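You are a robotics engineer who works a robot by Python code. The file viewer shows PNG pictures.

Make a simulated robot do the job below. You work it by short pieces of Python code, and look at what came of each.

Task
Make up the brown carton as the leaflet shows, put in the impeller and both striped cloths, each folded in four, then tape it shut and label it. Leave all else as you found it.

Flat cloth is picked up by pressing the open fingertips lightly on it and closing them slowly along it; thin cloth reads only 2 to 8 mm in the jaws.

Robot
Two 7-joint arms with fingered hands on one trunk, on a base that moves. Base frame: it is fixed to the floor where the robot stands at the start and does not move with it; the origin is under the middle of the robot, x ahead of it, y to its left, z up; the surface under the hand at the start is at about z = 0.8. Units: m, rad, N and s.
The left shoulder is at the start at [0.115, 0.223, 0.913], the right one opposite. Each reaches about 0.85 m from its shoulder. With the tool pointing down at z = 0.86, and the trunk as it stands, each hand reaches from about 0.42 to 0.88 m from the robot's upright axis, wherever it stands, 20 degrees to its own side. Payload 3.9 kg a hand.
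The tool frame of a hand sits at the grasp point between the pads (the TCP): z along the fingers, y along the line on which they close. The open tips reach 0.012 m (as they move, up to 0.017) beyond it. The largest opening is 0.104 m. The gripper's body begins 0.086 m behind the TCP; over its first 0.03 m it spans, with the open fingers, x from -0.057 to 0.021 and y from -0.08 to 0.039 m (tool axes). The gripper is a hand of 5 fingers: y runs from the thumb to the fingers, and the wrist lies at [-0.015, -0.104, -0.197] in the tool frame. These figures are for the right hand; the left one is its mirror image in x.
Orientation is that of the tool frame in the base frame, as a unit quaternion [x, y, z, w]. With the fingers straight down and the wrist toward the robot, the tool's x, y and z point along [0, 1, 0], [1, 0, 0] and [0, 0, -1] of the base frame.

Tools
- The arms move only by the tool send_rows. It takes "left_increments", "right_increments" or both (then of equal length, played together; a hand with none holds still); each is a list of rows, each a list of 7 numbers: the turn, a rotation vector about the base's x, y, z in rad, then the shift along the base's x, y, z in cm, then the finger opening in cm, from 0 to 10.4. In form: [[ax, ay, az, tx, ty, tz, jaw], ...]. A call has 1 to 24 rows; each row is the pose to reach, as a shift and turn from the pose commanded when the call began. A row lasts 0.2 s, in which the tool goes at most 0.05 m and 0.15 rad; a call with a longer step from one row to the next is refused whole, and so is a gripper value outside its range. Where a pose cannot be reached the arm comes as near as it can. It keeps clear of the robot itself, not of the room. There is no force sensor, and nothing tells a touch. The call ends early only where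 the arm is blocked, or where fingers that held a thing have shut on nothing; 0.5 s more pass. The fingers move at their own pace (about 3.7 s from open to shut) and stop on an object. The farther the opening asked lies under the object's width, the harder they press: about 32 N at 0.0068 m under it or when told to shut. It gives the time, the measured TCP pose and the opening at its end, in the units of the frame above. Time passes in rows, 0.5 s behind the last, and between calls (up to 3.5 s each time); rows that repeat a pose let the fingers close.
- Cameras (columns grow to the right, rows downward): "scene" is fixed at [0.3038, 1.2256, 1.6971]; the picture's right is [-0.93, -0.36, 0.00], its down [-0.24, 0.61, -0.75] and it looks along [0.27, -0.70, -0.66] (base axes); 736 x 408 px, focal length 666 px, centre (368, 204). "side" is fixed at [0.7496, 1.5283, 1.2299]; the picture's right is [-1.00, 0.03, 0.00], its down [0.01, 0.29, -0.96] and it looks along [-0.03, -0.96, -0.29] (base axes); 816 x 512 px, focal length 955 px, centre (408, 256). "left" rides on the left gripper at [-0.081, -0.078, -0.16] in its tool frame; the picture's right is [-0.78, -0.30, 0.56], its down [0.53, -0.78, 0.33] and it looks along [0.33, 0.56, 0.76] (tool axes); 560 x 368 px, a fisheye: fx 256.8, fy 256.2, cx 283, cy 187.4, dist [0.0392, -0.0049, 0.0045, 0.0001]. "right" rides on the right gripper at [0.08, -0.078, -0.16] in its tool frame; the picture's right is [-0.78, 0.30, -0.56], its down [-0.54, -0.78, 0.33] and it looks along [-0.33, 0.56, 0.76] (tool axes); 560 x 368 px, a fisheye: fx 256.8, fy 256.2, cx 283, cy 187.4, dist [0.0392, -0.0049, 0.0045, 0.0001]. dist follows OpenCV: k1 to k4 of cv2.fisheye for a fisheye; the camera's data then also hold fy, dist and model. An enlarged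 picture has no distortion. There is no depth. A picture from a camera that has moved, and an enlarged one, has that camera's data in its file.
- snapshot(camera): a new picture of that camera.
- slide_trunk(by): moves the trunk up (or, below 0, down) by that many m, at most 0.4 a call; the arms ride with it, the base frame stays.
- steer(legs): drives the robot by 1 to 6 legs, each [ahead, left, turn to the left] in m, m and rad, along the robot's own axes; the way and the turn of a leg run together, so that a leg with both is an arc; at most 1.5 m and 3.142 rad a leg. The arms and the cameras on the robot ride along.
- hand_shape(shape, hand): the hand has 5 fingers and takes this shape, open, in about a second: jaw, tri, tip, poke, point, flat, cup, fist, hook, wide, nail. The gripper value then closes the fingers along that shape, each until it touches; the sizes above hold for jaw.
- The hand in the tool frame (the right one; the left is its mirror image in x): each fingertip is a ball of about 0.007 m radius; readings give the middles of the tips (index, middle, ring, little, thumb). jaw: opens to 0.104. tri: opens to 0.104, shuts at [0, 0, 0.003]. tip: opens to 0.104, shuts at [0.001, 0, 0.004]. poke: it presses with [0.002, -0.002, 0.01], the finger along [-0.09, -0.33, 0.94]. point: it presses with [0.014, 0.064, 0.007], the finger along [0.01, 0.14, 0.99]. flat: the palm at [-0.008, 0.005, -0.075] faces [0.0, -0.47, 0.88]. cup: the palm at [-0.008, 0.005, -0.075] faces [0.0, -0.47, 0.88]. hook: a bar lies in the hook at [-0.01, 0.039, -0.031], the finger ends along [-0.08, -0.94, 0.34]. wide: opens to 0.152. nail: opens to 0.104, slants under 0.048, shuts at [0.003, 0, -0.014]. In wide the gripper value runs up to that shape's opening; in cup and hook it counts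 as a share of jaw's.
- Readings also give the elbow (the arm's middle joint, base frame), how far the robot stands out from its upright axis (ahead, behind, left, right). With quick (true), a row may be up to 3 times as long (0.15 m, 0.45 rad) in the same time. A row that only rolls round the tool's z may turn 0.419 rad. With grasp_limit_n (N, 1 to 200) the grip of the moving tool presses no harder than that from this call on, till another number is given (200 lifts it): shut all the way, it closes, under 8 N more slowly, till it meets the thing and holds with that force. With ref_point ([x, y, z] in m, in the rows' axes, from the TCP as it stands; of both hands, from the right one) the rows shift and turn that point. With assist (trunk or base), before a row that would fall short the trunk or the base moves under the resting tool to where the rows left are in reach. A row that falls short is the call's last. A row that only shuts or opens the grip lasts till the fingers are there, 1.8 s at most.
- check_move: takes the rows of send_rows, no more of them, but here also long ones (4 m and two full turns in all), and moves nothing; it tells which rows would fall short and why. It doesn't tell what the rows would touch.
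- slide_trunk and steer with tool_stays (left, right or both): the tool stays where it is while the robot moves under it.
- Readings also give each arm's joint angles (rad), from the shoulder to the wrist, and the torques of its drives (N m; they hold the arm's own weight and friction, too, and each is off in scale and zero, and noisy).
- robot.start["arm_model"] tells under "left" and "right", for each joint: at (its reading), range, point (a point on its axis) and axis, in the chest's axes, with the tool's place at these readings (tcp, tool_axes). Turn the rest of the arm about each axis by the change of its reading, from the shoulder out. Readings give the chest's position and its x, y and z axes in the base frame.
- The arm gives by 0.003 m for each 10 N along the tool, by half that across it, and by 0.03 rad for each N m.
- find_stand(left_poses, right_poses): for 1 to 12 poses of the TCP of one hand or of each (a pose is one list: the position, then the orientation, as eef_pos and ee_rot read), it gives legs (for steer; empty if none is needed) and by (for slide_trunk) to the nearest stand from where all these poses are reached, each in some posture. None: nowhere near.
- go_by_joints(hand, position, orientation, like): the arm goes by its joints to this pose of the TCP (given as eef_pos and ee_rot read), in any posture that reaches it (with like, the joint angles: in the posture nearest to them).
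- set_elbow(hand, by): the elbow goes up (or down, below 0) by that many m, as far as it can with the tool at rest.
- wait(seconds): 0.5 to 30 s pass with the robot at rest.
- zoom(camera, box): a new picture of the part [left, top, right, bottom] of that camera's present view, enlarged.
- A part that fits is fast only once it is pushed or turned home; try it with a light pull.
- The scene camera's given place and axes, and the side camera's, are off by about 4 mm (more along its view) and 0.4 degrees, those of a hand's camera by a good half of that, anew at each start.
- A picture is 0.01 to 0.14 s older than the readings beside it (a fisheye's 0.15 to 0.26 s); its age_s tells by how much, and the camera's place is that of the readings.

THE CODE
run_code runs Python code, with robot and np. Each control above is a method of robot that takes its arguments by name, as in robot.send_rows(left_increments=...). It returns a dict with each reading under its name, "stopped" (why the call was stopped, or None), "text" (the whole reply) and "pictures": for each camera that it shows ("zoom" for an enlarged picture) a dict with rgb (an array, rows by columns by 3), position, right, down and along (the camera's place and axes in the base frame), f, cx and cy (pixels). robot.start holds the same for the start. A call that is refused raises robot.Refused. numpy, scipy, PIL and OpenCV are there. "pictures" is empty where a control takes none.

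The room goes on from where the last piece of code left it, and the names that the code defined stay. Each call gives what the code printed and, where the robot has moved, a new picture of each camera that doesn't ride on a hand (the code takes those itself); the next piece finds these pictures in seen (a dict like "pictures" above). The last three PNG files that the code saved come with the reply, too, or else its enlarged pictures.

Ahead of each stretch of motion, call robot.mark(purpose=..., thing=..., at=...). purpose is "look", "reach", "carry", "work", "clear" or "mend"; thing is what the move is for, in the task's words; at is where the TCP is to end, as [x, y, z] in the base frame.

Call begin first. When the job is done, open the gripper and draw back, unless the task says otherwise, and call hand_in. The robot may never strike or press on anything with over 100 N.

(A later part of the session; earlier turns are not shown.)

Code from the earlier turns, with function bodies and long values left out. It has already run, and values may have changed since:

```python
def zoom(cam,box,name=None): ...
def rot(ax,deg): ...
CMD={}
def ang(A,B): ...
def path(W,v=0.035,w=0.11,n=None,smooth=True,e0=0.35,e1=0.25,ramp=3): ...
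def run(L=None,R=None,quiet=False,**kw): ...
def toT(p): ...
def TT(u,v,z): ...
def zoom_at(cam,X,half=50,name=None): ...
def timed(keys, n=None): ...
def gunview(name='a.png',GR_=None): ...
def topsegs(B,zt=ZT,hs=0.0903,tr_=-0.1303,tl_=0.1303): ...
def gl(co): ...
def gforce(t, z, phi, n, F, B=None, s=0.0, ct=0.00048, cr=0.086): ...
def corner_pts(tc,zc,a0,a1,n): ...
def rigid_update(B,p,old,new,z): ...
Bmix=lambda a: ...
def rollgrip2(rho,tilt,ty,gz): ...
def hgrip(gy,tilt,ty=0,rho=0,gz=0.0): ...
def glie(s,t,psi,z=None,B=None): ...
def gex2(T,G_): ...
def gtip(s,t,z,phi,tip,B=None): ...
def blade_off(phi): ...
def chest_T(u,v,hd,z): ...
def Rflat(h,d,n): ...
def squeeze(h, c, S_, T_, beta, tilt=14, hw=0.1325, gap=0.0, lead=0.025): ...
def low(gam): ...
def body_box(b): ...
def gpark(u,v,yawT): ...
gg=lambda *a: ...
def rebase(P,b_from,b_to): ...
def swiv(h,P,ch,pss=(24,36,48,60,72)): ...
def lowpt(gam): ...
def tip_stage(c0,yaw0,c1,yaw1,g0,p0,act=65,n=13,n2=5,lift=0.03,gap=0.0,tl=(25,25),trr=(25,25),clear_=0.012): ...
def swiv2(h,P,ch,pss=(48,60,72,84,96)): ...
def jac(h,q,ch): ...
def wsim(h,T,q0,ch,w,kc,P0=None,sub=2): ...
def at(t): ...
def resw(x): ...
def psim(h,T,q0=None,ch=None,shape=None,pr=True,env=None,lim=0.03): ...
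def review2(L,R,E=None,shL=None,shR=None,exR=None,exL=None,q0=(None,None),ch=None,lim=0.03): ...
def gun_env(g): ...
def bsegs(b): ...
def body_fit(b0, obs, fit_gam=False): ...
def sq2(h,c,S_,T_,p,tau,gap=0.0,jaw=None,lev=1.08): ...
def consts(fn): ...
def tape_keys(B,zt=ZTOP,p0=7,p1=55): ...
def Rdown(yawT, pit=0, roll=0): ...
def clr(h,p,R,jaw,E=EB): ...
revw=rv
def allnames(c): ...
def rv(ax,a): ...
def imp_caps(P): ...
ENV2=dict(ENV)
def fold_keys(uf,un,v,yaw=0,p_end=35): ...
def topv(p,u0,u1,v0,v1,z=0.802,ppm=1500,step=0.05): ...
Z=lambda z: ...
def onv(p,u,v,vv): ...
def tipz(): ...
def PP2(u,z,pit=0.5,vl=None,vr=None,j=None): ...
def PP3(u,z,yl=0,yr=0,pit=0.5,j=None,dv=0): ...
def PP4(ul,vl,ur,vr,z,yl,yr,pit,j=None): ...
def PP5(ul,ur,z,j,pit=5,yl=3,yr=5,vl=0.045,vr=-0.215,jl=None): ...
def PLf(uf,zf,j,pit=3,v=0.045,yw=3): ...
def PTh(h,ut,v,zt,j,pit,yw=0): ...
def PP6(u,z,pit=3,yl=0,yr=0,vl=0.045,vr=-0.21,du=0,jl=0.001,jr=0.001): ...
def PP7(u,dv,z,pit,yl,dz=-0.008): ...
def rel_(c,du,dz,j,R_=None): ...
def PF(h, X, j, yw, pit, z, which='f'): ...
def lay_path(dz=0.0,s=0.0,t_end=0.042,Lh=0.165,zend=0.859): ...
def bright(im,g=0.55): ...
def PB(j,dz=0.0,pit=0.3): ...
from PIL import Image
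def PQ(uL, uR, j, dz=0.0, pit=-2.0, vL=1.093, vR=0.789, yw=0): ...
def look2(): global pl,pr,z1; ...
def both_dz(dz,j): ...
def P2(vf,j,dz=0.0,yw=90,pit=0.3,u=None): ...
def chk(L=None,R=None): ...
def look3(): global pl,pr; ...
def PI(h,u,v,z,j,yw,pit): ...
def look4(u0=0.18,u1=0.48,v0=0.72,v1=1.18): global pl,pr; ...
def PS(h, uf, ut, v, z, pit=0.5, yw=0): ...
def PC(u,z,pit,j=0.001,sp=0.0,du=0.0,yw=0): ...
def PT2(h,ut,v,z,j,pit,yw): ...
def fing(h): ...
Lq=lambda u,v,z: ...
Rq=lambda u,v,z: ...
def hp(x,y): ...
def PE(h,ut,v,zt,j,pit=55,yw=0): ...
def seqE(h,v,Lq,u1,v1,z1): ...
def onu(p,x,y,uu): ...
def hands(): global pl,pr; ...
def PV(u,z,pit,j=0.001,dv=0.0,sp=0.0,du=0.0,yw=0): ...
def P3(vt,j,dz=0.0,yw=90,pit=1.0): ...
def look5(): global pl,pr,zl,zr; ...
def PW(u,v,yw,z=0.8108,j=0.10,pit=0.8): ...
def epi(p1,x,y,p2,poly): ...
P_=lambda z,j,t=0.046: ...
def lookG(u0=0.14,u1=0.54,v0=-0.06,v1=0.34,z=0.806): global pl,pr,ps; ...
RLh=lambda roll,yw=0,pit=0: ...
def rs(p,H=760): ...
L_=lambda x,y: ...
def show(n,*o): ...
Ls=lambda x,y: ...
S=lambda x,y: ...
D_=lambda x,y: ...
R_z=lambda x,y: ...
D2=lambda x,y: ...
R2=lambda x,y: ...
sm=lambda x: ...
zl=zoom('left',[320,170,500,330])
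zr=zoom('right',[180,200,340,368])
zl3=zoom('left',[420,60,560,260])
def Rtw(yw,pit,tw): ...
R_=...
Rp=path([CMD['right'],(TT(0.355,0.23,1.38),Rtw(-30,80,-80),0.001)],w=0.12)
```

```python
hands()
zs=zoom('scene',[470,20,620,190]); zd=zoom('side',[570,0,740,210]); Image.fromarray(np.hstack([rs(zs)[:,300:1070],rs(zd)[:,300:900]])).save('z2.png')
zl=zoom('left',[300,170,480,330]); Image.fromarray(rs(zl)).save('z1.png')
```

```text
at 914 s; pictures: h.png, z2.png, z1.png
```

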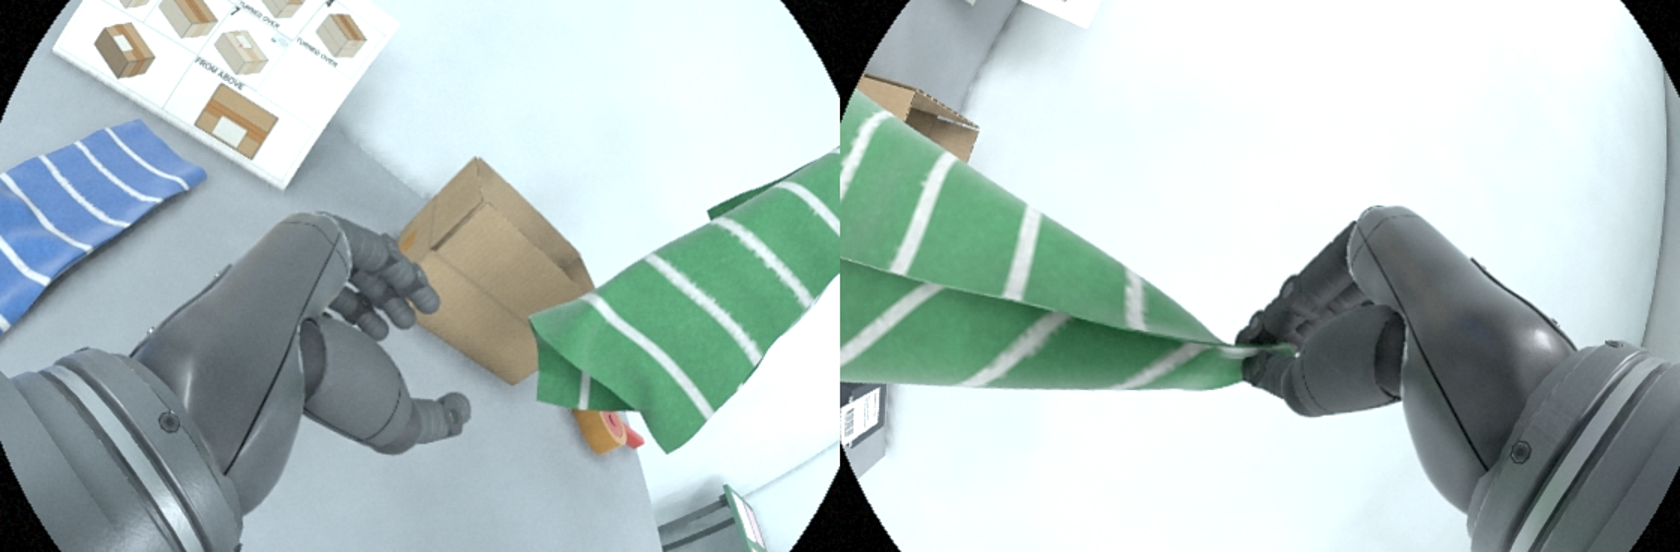

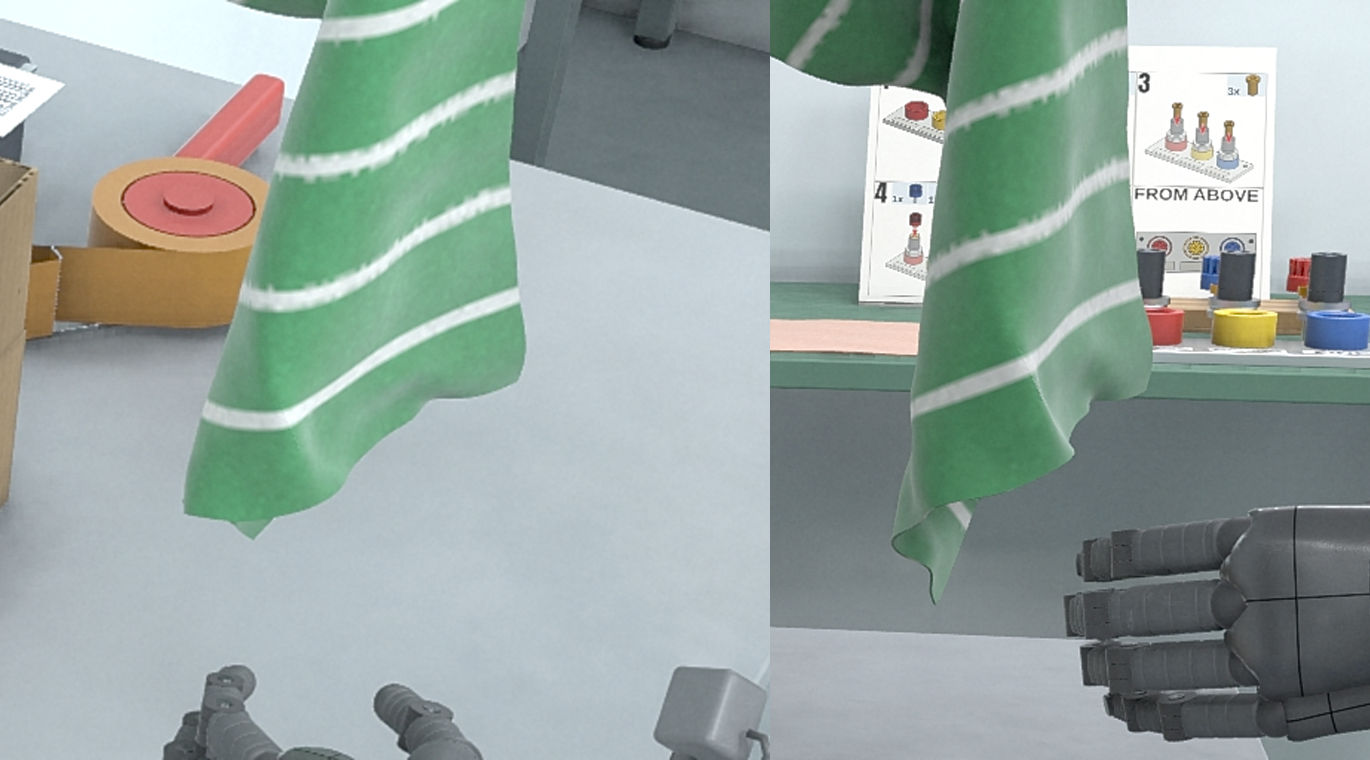

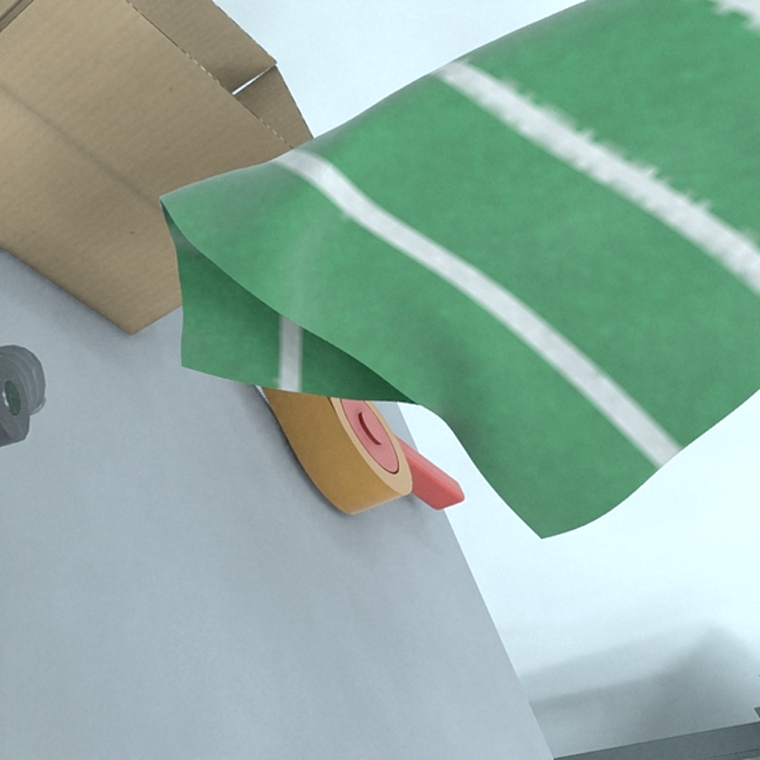

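```python
zs_old,zd_old,zl_old=zs,zd,zl
S=lambda x,y:(zs_old,(x+300)*408/760,y*408/760)
D_=lambda x,y:(zd_old,(x-770+300)*512/760,y*512/760)
L_=lambda x,y:(zl_old,x*560/760,y*560/760)
_=show('A',S(519,381),D_(1146,393),L_(542,538))
_=show('Astripe',S(520,295),D_(1140,289),L_(668,456))
_=show('dent',S(428,400),D_(1092,402),L_(435,412))
_=show('B',S(253,539),D_(935,604),L_(182,367))
zs=zoom('scene',[470,20,620,190]); zd=zoom('side',[570,0,740,210]); zl=zoom('left',[300,170,480,330])
Image.fromarray(np.hstack([rs(zs)[:,300:1070],rs(zd)[:,300:900]])).save('z2.png'); Image.fromarray(rs(zl)).save('z1.png')
```

```text
A [0.2918 0.1832 1.028 ] [np.float64(2.7), np.float64(1.8), np.float64(6.8)]
Astripe [0.2978 0.1909 1.0705] [np.float64(2.2), np.float64(1.1), np.float64(5.8)]
dent [0.3165 0.2196 1.0283] [np.float64(3.4), np.float64(2.8), np.float64(2.9)]
B [0.3737 0.2293 0.9443] [np.float64(6.2), np.float64(3.6), np.float64(5.7)]
at 914 s; pictures: z2.png, z1.png
```

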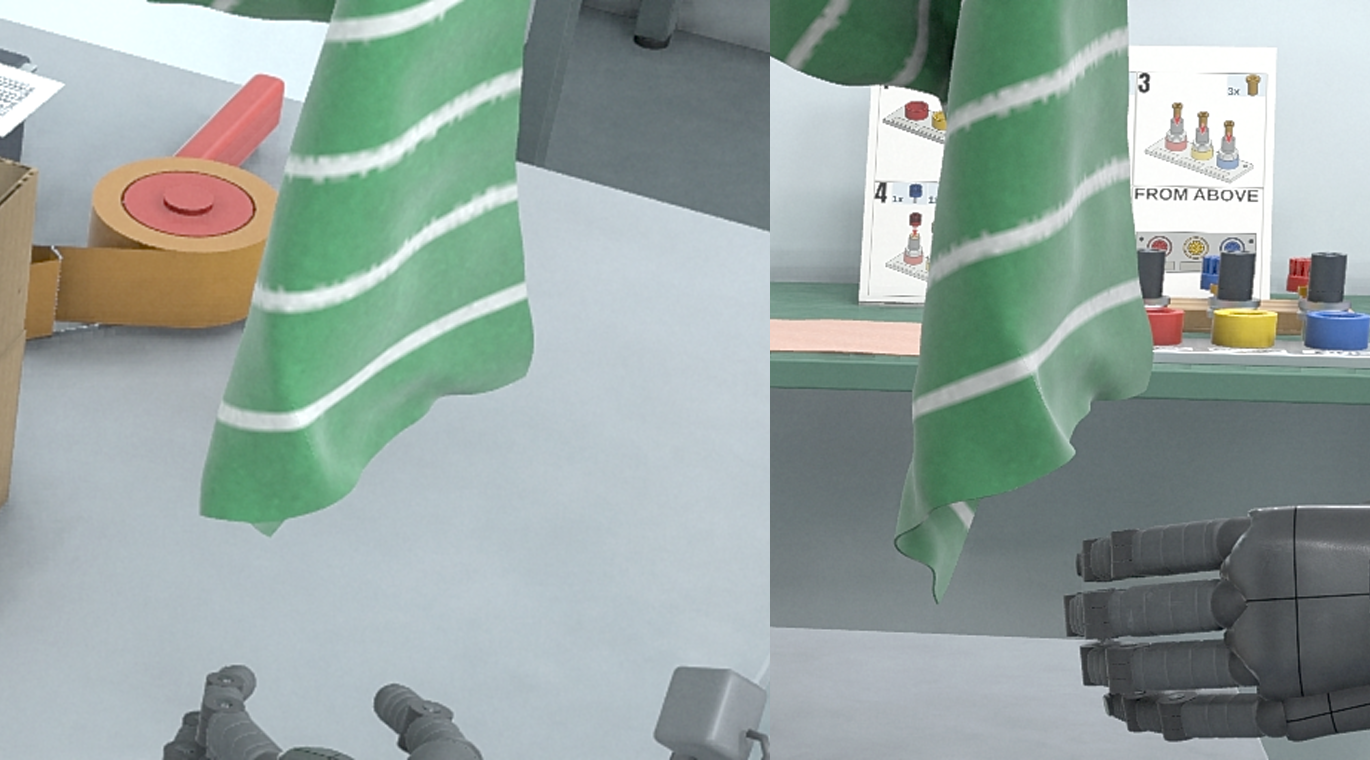

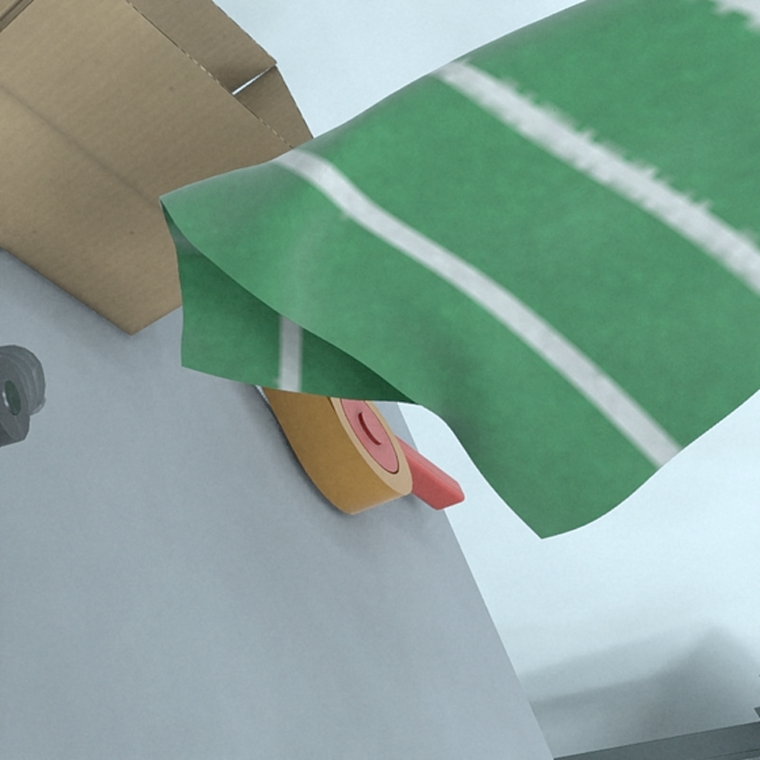

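```python
for yw in (70,80,90,100):
    Rg=Rdown(yw,0,-85); zt_=Rg[:,2]
    G=(TT(0.307,0.20,1.045),Rg,0.04); pre=(G[0]-0.055*zt_,Rg,0.04)
    Lp=path([CMD['left'],(TT(0.25,0.29,1.02),Rdown((30+yw)/2,0,-82),0.04),pre],w=0.125)
    print(yw,len(Lp)); chk(Lp+[(G[0]-0.03*zt_,Rg,0.04),G],None)
print(robot.start['arm_model']['left'][0] if isinstance(robot.start['arm_model']['left'],list) else [ (j['range']) for j in robot.start['arm_model']['left']['joints']])
```

```text
70 9
every row is in reach
left fingertips at the last pose, as now bent (base frame): [[0.363, 0.153, 1.05], [0.362, 0.154, 1.033], [0.358, 0.158, 1.017], [0.348, 0.166, 1.003], [0.33, 0.104, 1.044]]
80 10
every row is in reach
left fingertips at the last pose, as now bent (base frame): [[0.359, 0.156, 1.05], [0.358, 0.157, 1.033], [0.353, 0.16, 1.017], [0.341, 0.167, 1.003], [0.335, 0.102, 1.044]]
90 12
every row is in reach
left fingertips at the last pose, as now bent (base frame): [[0.354, 0.158, 1.05], [0.353, 0.159, 1.033], [0.348, 0.161, 1.017], [0.335, 0.166, 1.003], [0.34, 0.101, 1.044]]
100 13
left hand would fall short: row 13 (row 13: the arm would meet the robot's body; short by 0.006 m and 0.035 rad; the last pose is in reach with the trunk moved by 0.05 m; with assist the robot looks for a place from which the rows are in reach)
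left fingertips at the last pose, as now bent (base frame): [[0.349, 0.16, 1.05], [0.348, 0.16, 1.033], [0.343, 0.161, 1.017], [0.329, 0.164, 1.003], [0.345, 0.101, 1.044]]
Traceback (most recent call last):
  File "code506", line 7, in <module>
    print(robot.start['arm_model']['left'][0] if isinstance(robot.start['arm_model']['left'],list) else [ (j['range']) for j in robot.start['arm_model']['left']['joints']])
                                                                                                                                ~~~~~~~~~~~~~~~~~~~~~~~~~~~~~~~~^^^^^^^^^^
KeyError: 'joints'
at 914 s; pictures: scene, side
```

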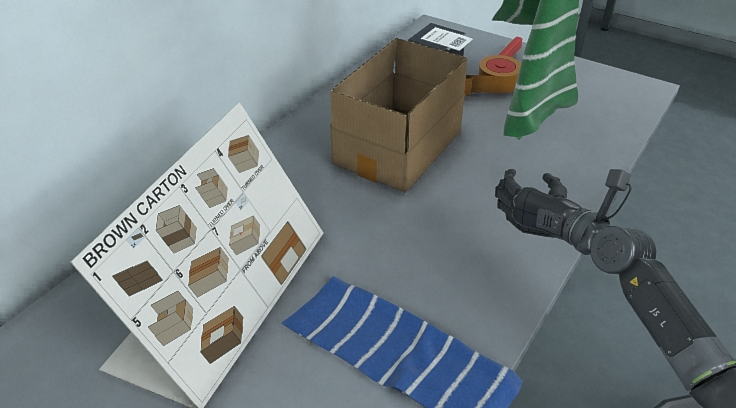

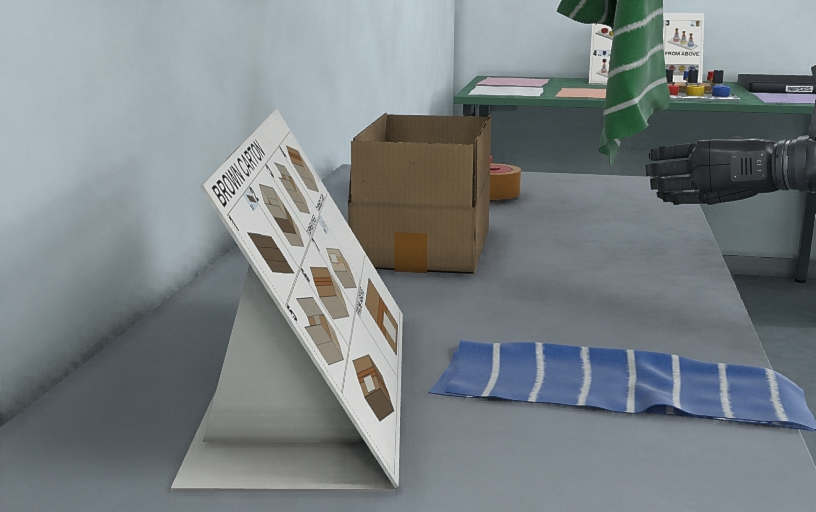

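```python
Rg=Rdown(82,0,-85); zt_=Rg[:,2]
G=(TT(0.307,0.195,1.045),Rg,0.04); pre=(G[0]-0.05*zt_,Rg,0.04)
Lp=path([CMD['left'],(TT(0.25,0.29,1.02),Rdown(56,0,-82),0.04),pre],w=0.11)
_=revw(Lp,None,ENV2)
robot.mark(purpose='reach',thing='green striped cloth (second corner)',at=G[0].tolist())
try: run(Lp,None)
except RuntimeError as e: print('stop',e)
```

```text
left n 12 ikerr 0.0000 margin -0.03 (J2 row 11) elbow z min 0.872 q [ 0.33 -0.43 -0.66  1.58 -1.47 -1.28  2.52] {}
 arms 0.169 row 7 chest 0.176 steps [0.023, 0.1] None
  table [('L', 0.146, 0), ('R', 0.498, 0)]
  near: 
left p [0.2955 0.1432 1.0483] err mm [ 0.7  0.8 -1.1] deg [-0.1  0.   0. ] w 0.0404 q [0.876, -0.049, -1.258, 1.593, -0.775, -1.923, 2.819]
right p [0.3964 0.1475 1.3797] err mm [ 0.6 -1.6 -0.3] deg [ 0.4  0.  -0.1] w 0.0 q [2.417, 0.124, -2.032, 1.4, 0.829, -0.927, 0.342]
at 919 s; pictures: scene, side
```

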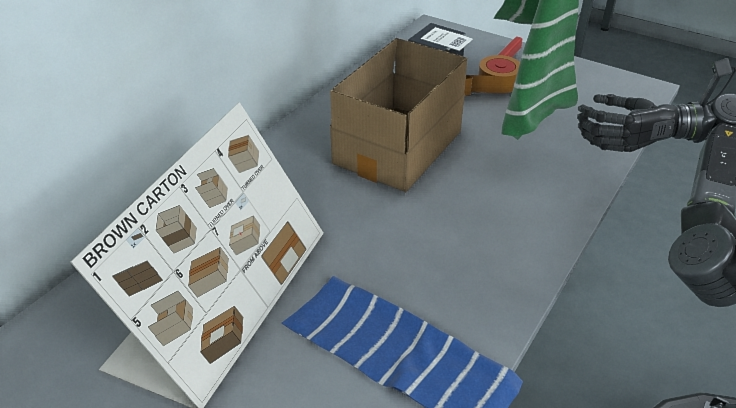

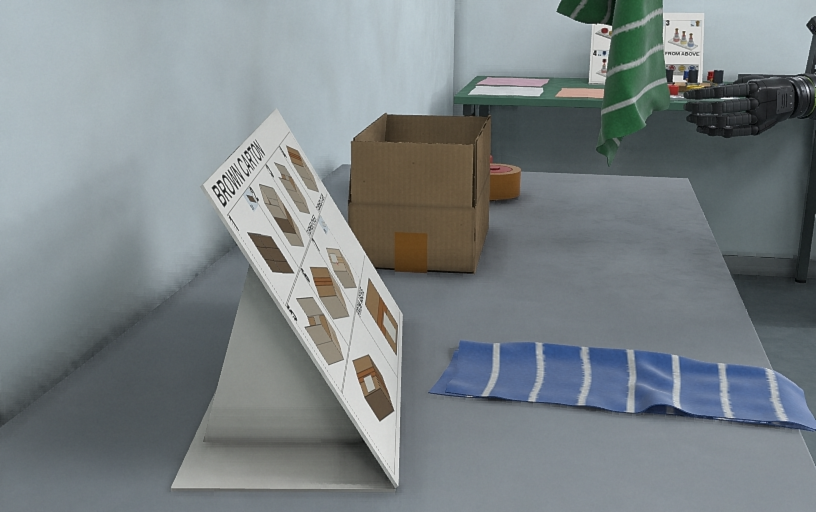

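```python
hands()
zl=zoom_at('left',TT(0.30,0.195,1.04),55); zs=zoom('scene',[530,60,610,140]); zd=zoom('side',[620,60,700,140])
Image.fromarray(np.hstack([rs(zs)[:,300:1070],rs(zd)[:,220:990]])).save('z2.png'); Image.fromarray(rs(zl)).save('z1.png')
```

```text
at 919 s; pictures: h.png, z2.png, z1.png
```

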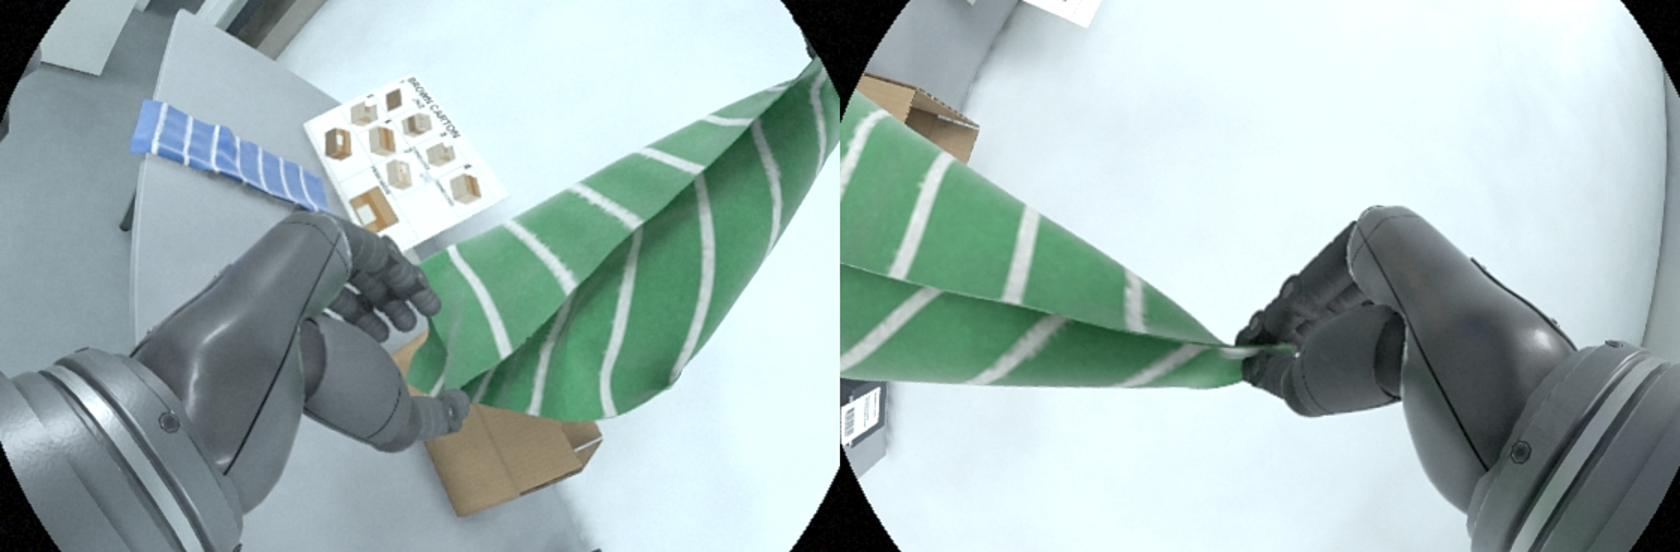

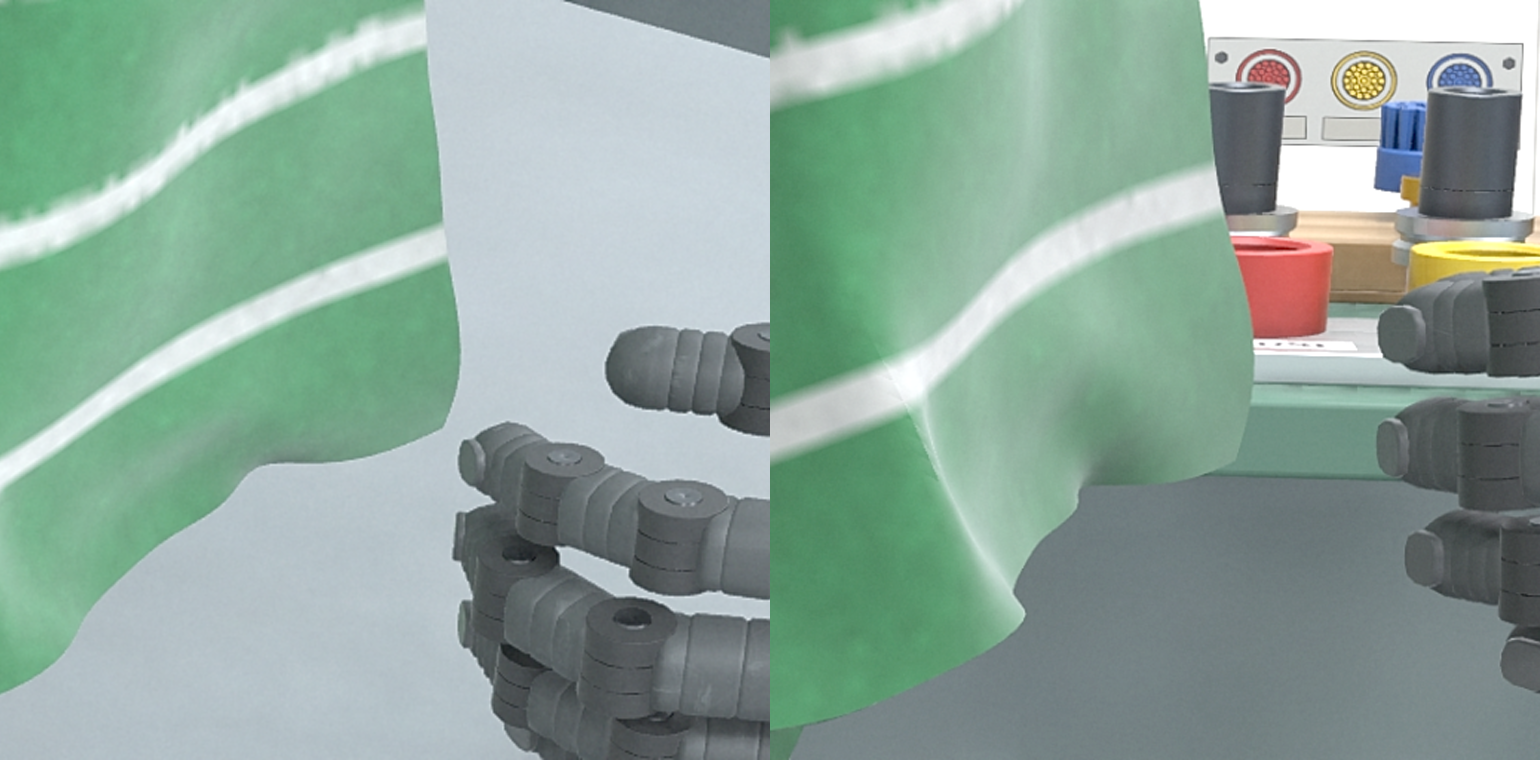

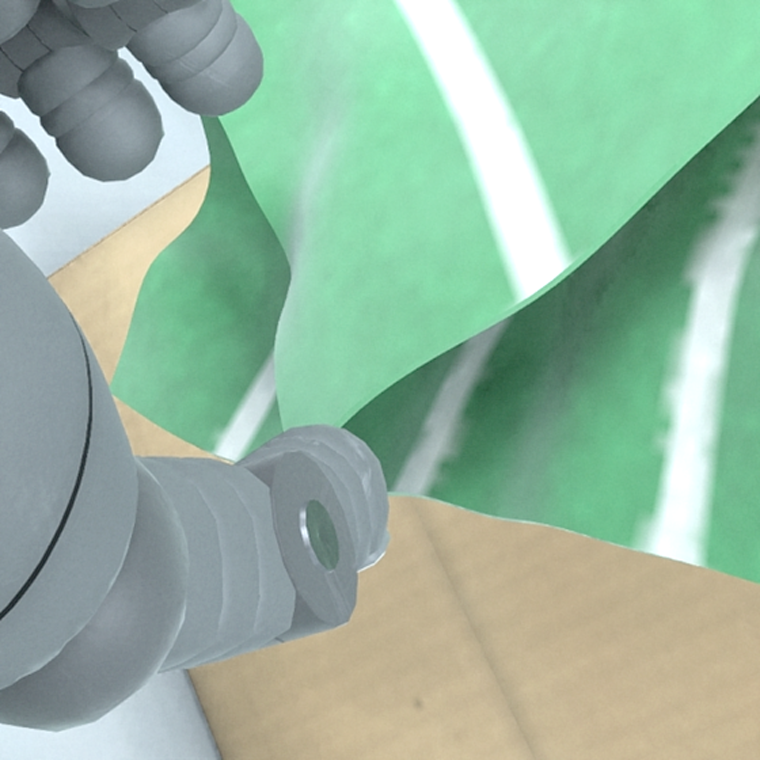

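```python
Lp=[(TT(0.268,0.199,1.048),Rg,0.04),(TT(0.282,0.196,1.047),Rg,0.04),(TT(0.295,0.194,1.046),Rg,0.04),(TT(0.304,0.193,1.045),Rg,0.038),(TT(0.308,0.193,1.045),Rg,0.032),(TT(0.310,0.194,1.045),Rg,0.022),(TT(0.310,0.194,1.045),Rg,0.001),(TT(0.310,0.194,1.045),Rg,0.001)]
try: run(Lp,None)
except RuntimeError as e: print('stop',e)
hands()
zl=zoom_at('left',TT(0.31,0.195,1.045),55); zs=zoom('scene',[530,60,610,140])
Image.fromarray(np.hstack([rs(zl),rs(zs)[:,300:1070]])).save('z1.png')
print(np.linalg.norm(CMD['left'][0]-CMD['right'][0]))
```

```text
left p [0.3452 0.1243 1.0445] err mm [ 1.   0.8 -0.5] deg [-0.1  0.   0. ] w 0.016 q [1.025, -0.07, -1.332, 1.377, -0.583, -1.847, 2.978]
right p [0.3964 0.1475 1.3797] err mm [ 0.6 -1.6 -0.3] deg [ 0.4  0.  -0.1] w 0.0 q [2.417, 0.126, -2.032, 1.401, 0.827, -0.929, 0.344]
0.33992057895926214
at 923 s; pictures: scene, side, h.png, z1.png
```

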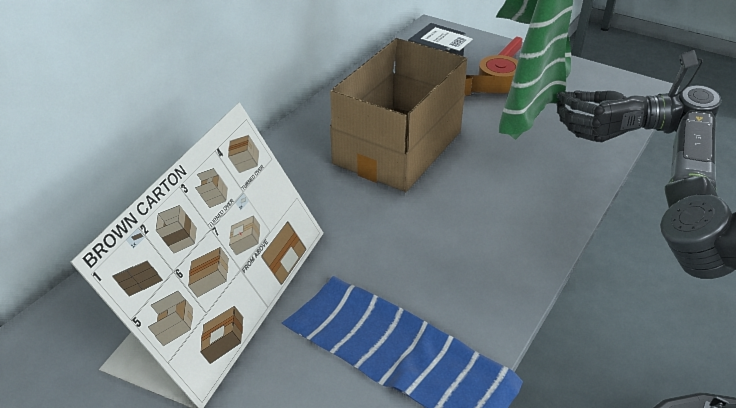

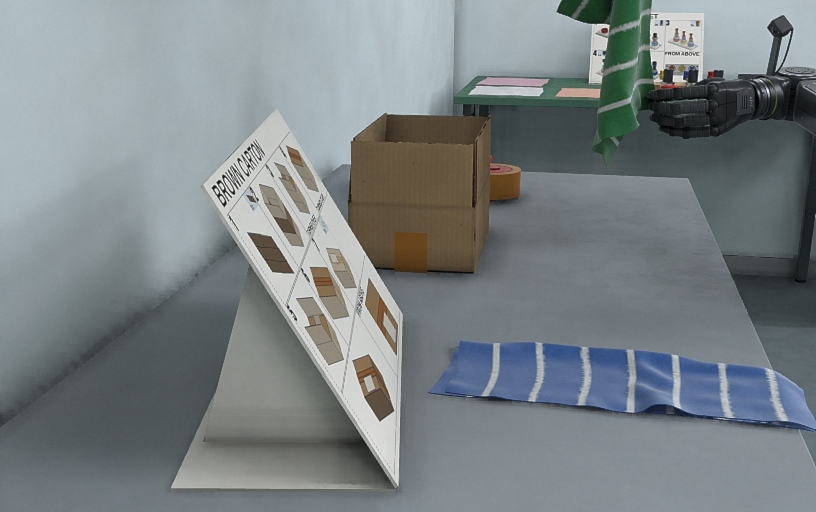

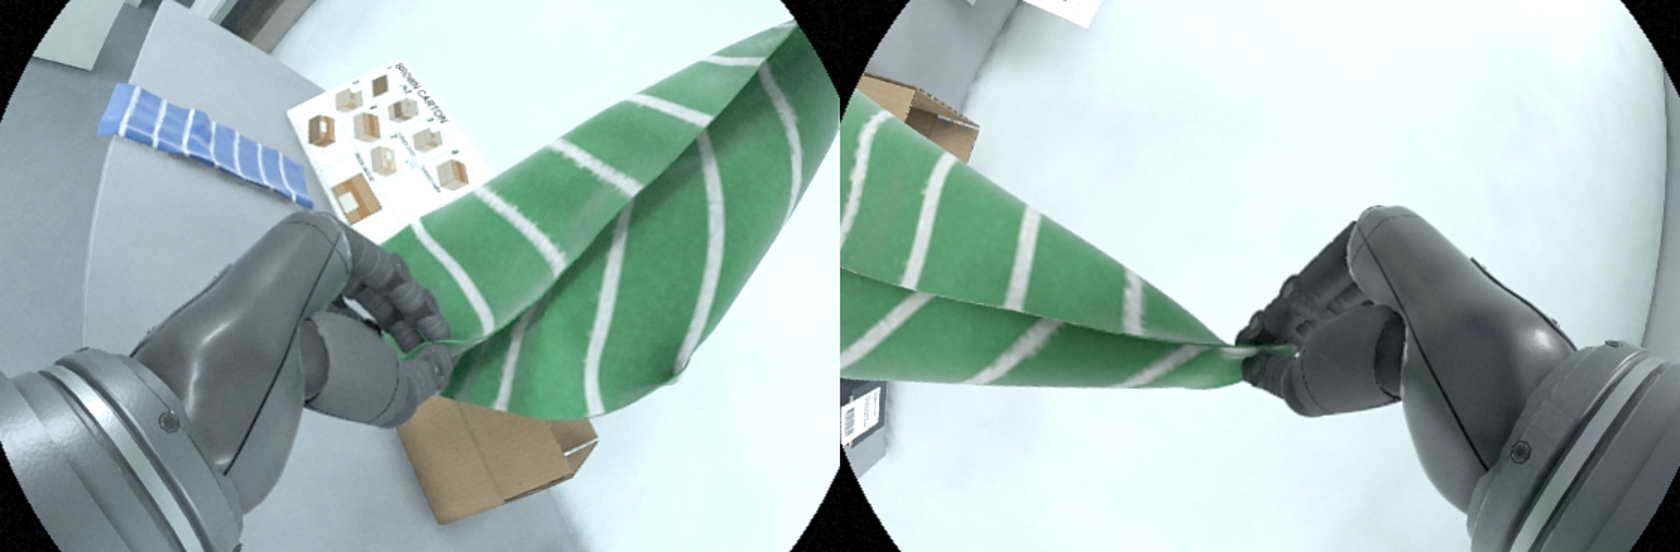

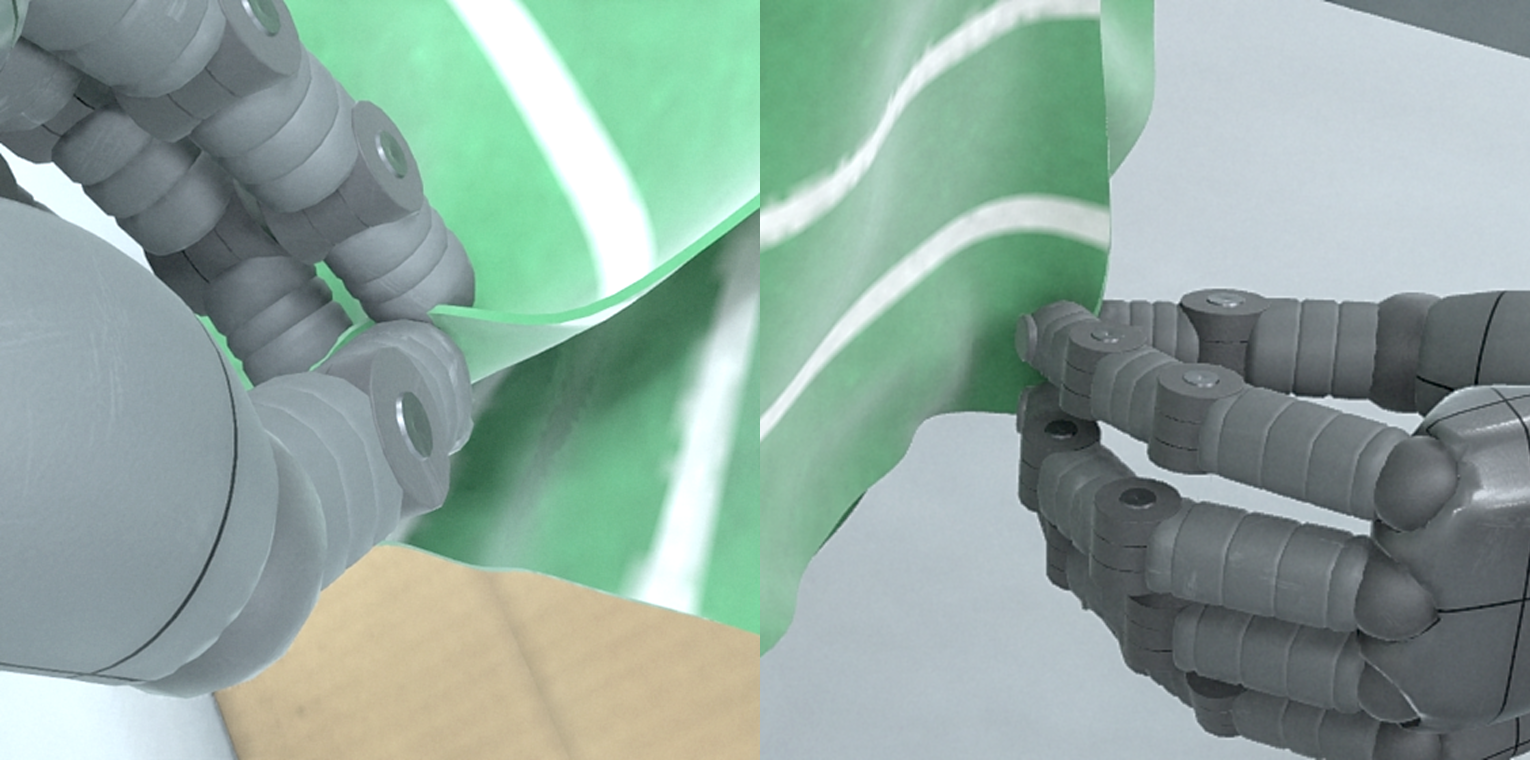

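```python
for yw,pit,tw,v in ((-60,80,-80,0.23),(-70,80,-80,0.23),(-80,80,-80,0.23),(-70,70,-75,0.22),(-70,80,-80,0.20)):
    Rp=path([CMD['right'],(TT(0.36,v,1.38),Rtw(yw,pit,tw),0.001)],w=0.1); print(yw,pit,tw,v,len(Rp)); 
    try: _=revw(None,Rp,ENV2)
    except Exception as e: print(e)
    chk(None,Rp)
```

```text
-60 80 -80 0.23 9
right n 9 ikerr 0.0000 margin 0.14 (J2 row 8) elbow z min 1.376 q [ 2.25 -0.27 -2.    0.81  0.91 -1.37  0.17] {}
 arms 0.183 row 0 chest 0.247 steps None [0.001, 0.084]
  table [('L', 0.194, 0), ('R', 0.497, 5)]
  near: 
every row is in reach
right fingertips at the last pose, as now bent (base frame): [[0.404, 0.147, 1.373], [0.403, 0.141, 1.39], [0.399, 0.141, 1.407], [0.395, 0.152, 1.423], [0.395, 0.142, 1.38]]
-70 80 -80 0.23 10
right n 10 ikerr 0.0000 margin -0.13 (J2 row 9) elbow z min 1.318 q [ 2.11 -0.53 -2.04  0.25  0.89 -1.38 -0.03] {}
 arms 0.148 row 9 chest 0.247 steps None [0.001, 0.097]
  table [('L', 0.194, 0), ('R', 0.484, 9)]
  near: 
right hand would fall short: row 10 (row 10: the arm would meet the robot's body; short by 0.0 m and 0.07 rad; the last pose is in reach with the trunk moved by 0.05 m; with assist the robot looks for a place from which the rows are in reach)
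right fingertips at the last pose, as now bent (base frame): [[0.404, 0.146, 1.373], [0.401, 0.141, 1.39], [0.397, 0.141, 1.407], [0.395, 0.153, 1.423], [0.394, 0.144, 1.38]]
-80 80 -80 0.23 12
right n 12 ikerr 1.0460 margin -1.93 (J4 row 10) elbow z min 1.160 q [ 2.75  0.62  0.33  1.38  2.65 -1.03 -0.7 ] {}
 arms 0.002 row 10 chest 0.130 steps None [0.001, 0.095]
  table [('L', 0.194, 0), ('R', 0.428, 8)]
  near: 
right hand would fall short: row 9, 10, 11, 12 (row 9: the arm would meet the robot's body; short by 0.001 m and 0.105 rad; no clear posture reaches the last pose from here; it does with the base 0.071 m ahead and 0.071 to the left; it does with the tool turned by [-0.087, -0.087, 0.506] rad about the base axes; with assist the robot looks for a place from which the rows are in reach)
right fingertips at the last pose, as now bent (base frame): [[0.404, 0.146, 1.373], [0.4, 0.141, 1.39], [0.396, 0.142, 1.407], [0.396, 0.154, 1.423], [0.393, 0.145, 1.38]]
-70 70 -75 0.22 11
right n 11 ikerr 0.0038 margin -0.06 (J2 row 10) elbow z min 1.336 q [ 2.15 -0.46 -1.97  0.31  0.94 -1.43  0.11] {}
 arms 0.158 row 10 chest 0.247 steps None [0.001, 0.091]
  table [('L', 0.194, 0), ('R', 0.498, 0)]
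  near: 
right hand would fall short: row 11 (row 11: the arm is stretched; short by 0.001 m and 0.07 rad; the last pose is in reach with the trunk moved by 0.05 m; with assist the robot looks for a place from which the rows are in reach)
right fingertips at the last pose, as now bent (base frame): [[0.402, 0.138, 1.373], [0.399, 0.13, 1.388], [0.393, 0.127, 1.405], [0.391, 0.135, 1.423], [0.392, 0.134, 1.379]]
-70 80 -80 0.2 10
right n 10 ikerr 0.0000 margin 0.07 (J2 row 9) elbow z min 1.357 q [ 2.2  -0.33 -2.04  0.61  0.9  -1.46  0.11] {}
 arms 0.168 row 9 chest 0.247 steps None [0.004, 0.097]
  table [('L', 0.194, 0), ('R', 0.497, 8)]
  near: 
every row is in reach
right fingertips at the last pose, as now bent (base frame): [[0.397, 0.117, 1.373], [0.395, 0.112, 1.39], [0.391, 0.112, 1.407], [0.389, 0.123, 1.423], [0.387, 0.114, 1.38]]
at 923 s; pictures: scene, side
```

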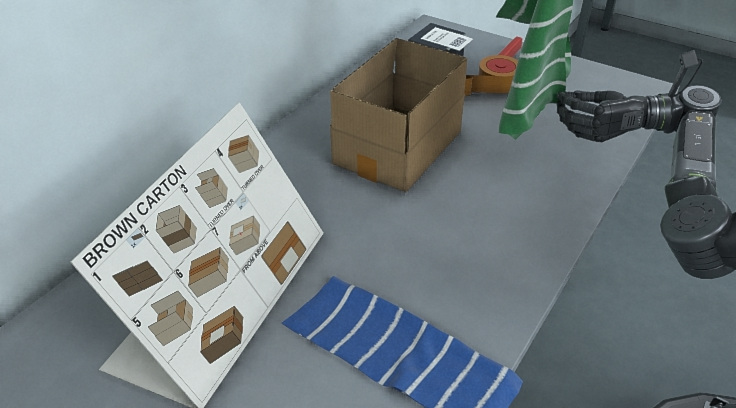

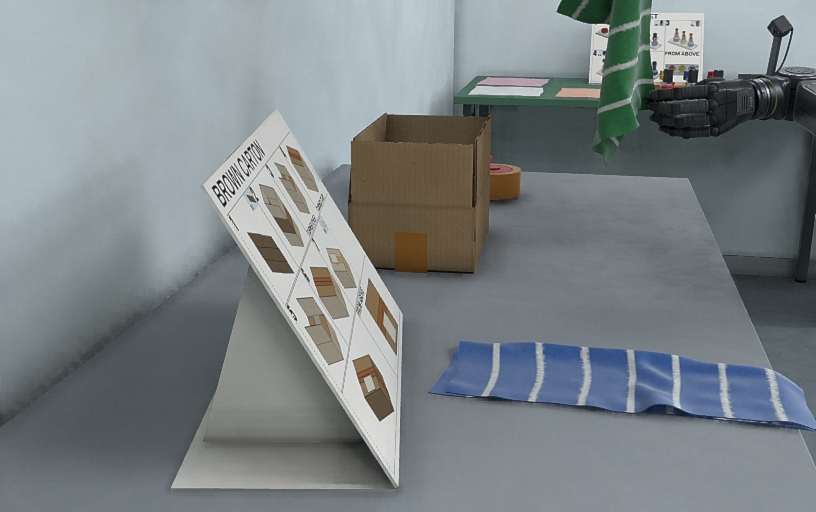

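```python
Rg=Rdown(84,0,-85)
Lp=timed([(0,CMD['left']),(3,(TT(0.305,0.196,1.045),CMD['left'][1],0.032)),(8,(TT(0.255,0.21,1.046),Rg,0.036)),(14,(TT(0.245,0.215,1.046),Rg,0.036))])
Rp=timed([(0,CMD['right']),(3,CMD['right']),(14,(TT(0.36,0.215,1.38),Rtw(-63,80,-80),0.001))])
chk(Lp,Rp)
robot.mark(purpose='mend',thing='green striped cloth (second corner)',at=TT(0.245,0.215,1.046).tolist())
try: run(Lp,Rp)
except RuntimeError as e: print('stop',e)
```

```text
every row is in reach
left fingertips at the last pose, as now bent (base frame): [[0.292, 0.165, 1.051], [0.289, 0.165, 1.034], [0.285, 0.164, 1.018], [0.273, 0.17, 1.004], [0.286, 0.155, 1.046]]
right fingertips at the last pose, as now bent (base frame): [[0.401, 0.132, 1.373], [0.399, 0.126, 1.39], [0.395, 0.126, 1.407], [0.392, 0.137, 1.423], [0.391, 0.128, 1.38]]
left p [0.2868 0.1593 1.045 ] err mm [ 1.6  1.4 -1. ] deg [ 0.1 -0.2  0.1] w 0.0364 q [0.862, -0.028, -1.276, 1.634, -0.798, -1.979, 2.813]
right p [0.3984 0.1332 1.3793] err mm [ 0.9 -0.2 -0.7] deg [-0.   0.1  0.1] w 0.0 q [2.185, -0.225, -1.848, 0.812, 0.735, -1.471, 0.12]
at 927 s; pictures: scene, side
```

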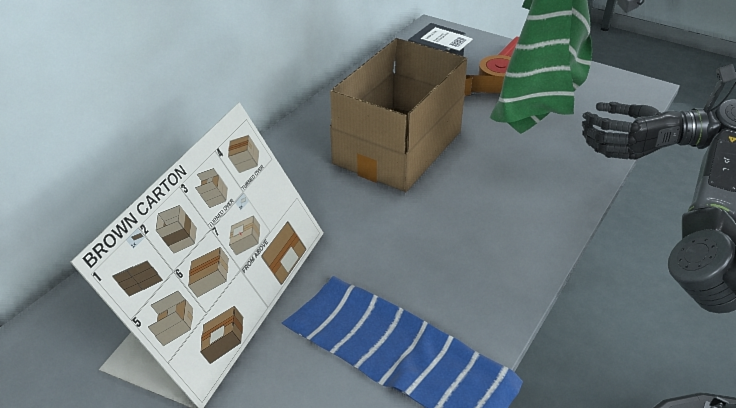

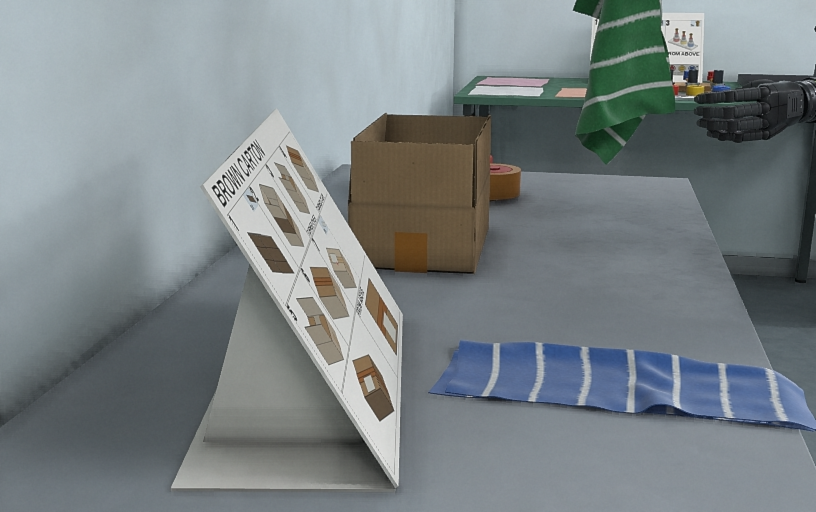

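```python
hands()
zl=zoom_at('left',TT(0.285,0.21,1.045),55); zs=zoom('scene',[530,70,610,150]); zd=zoom('side',[630,60,710,140])
Image.fromarray(np.hstack([rs(zs)[:,300:1070],rs(zd)[:,220:990]])).save('z2.png'); Image.fromarray(rs(zl)).save('z1.png')
```

```text
at 927 s; pictures: h.png, z2.png, z1.png
```

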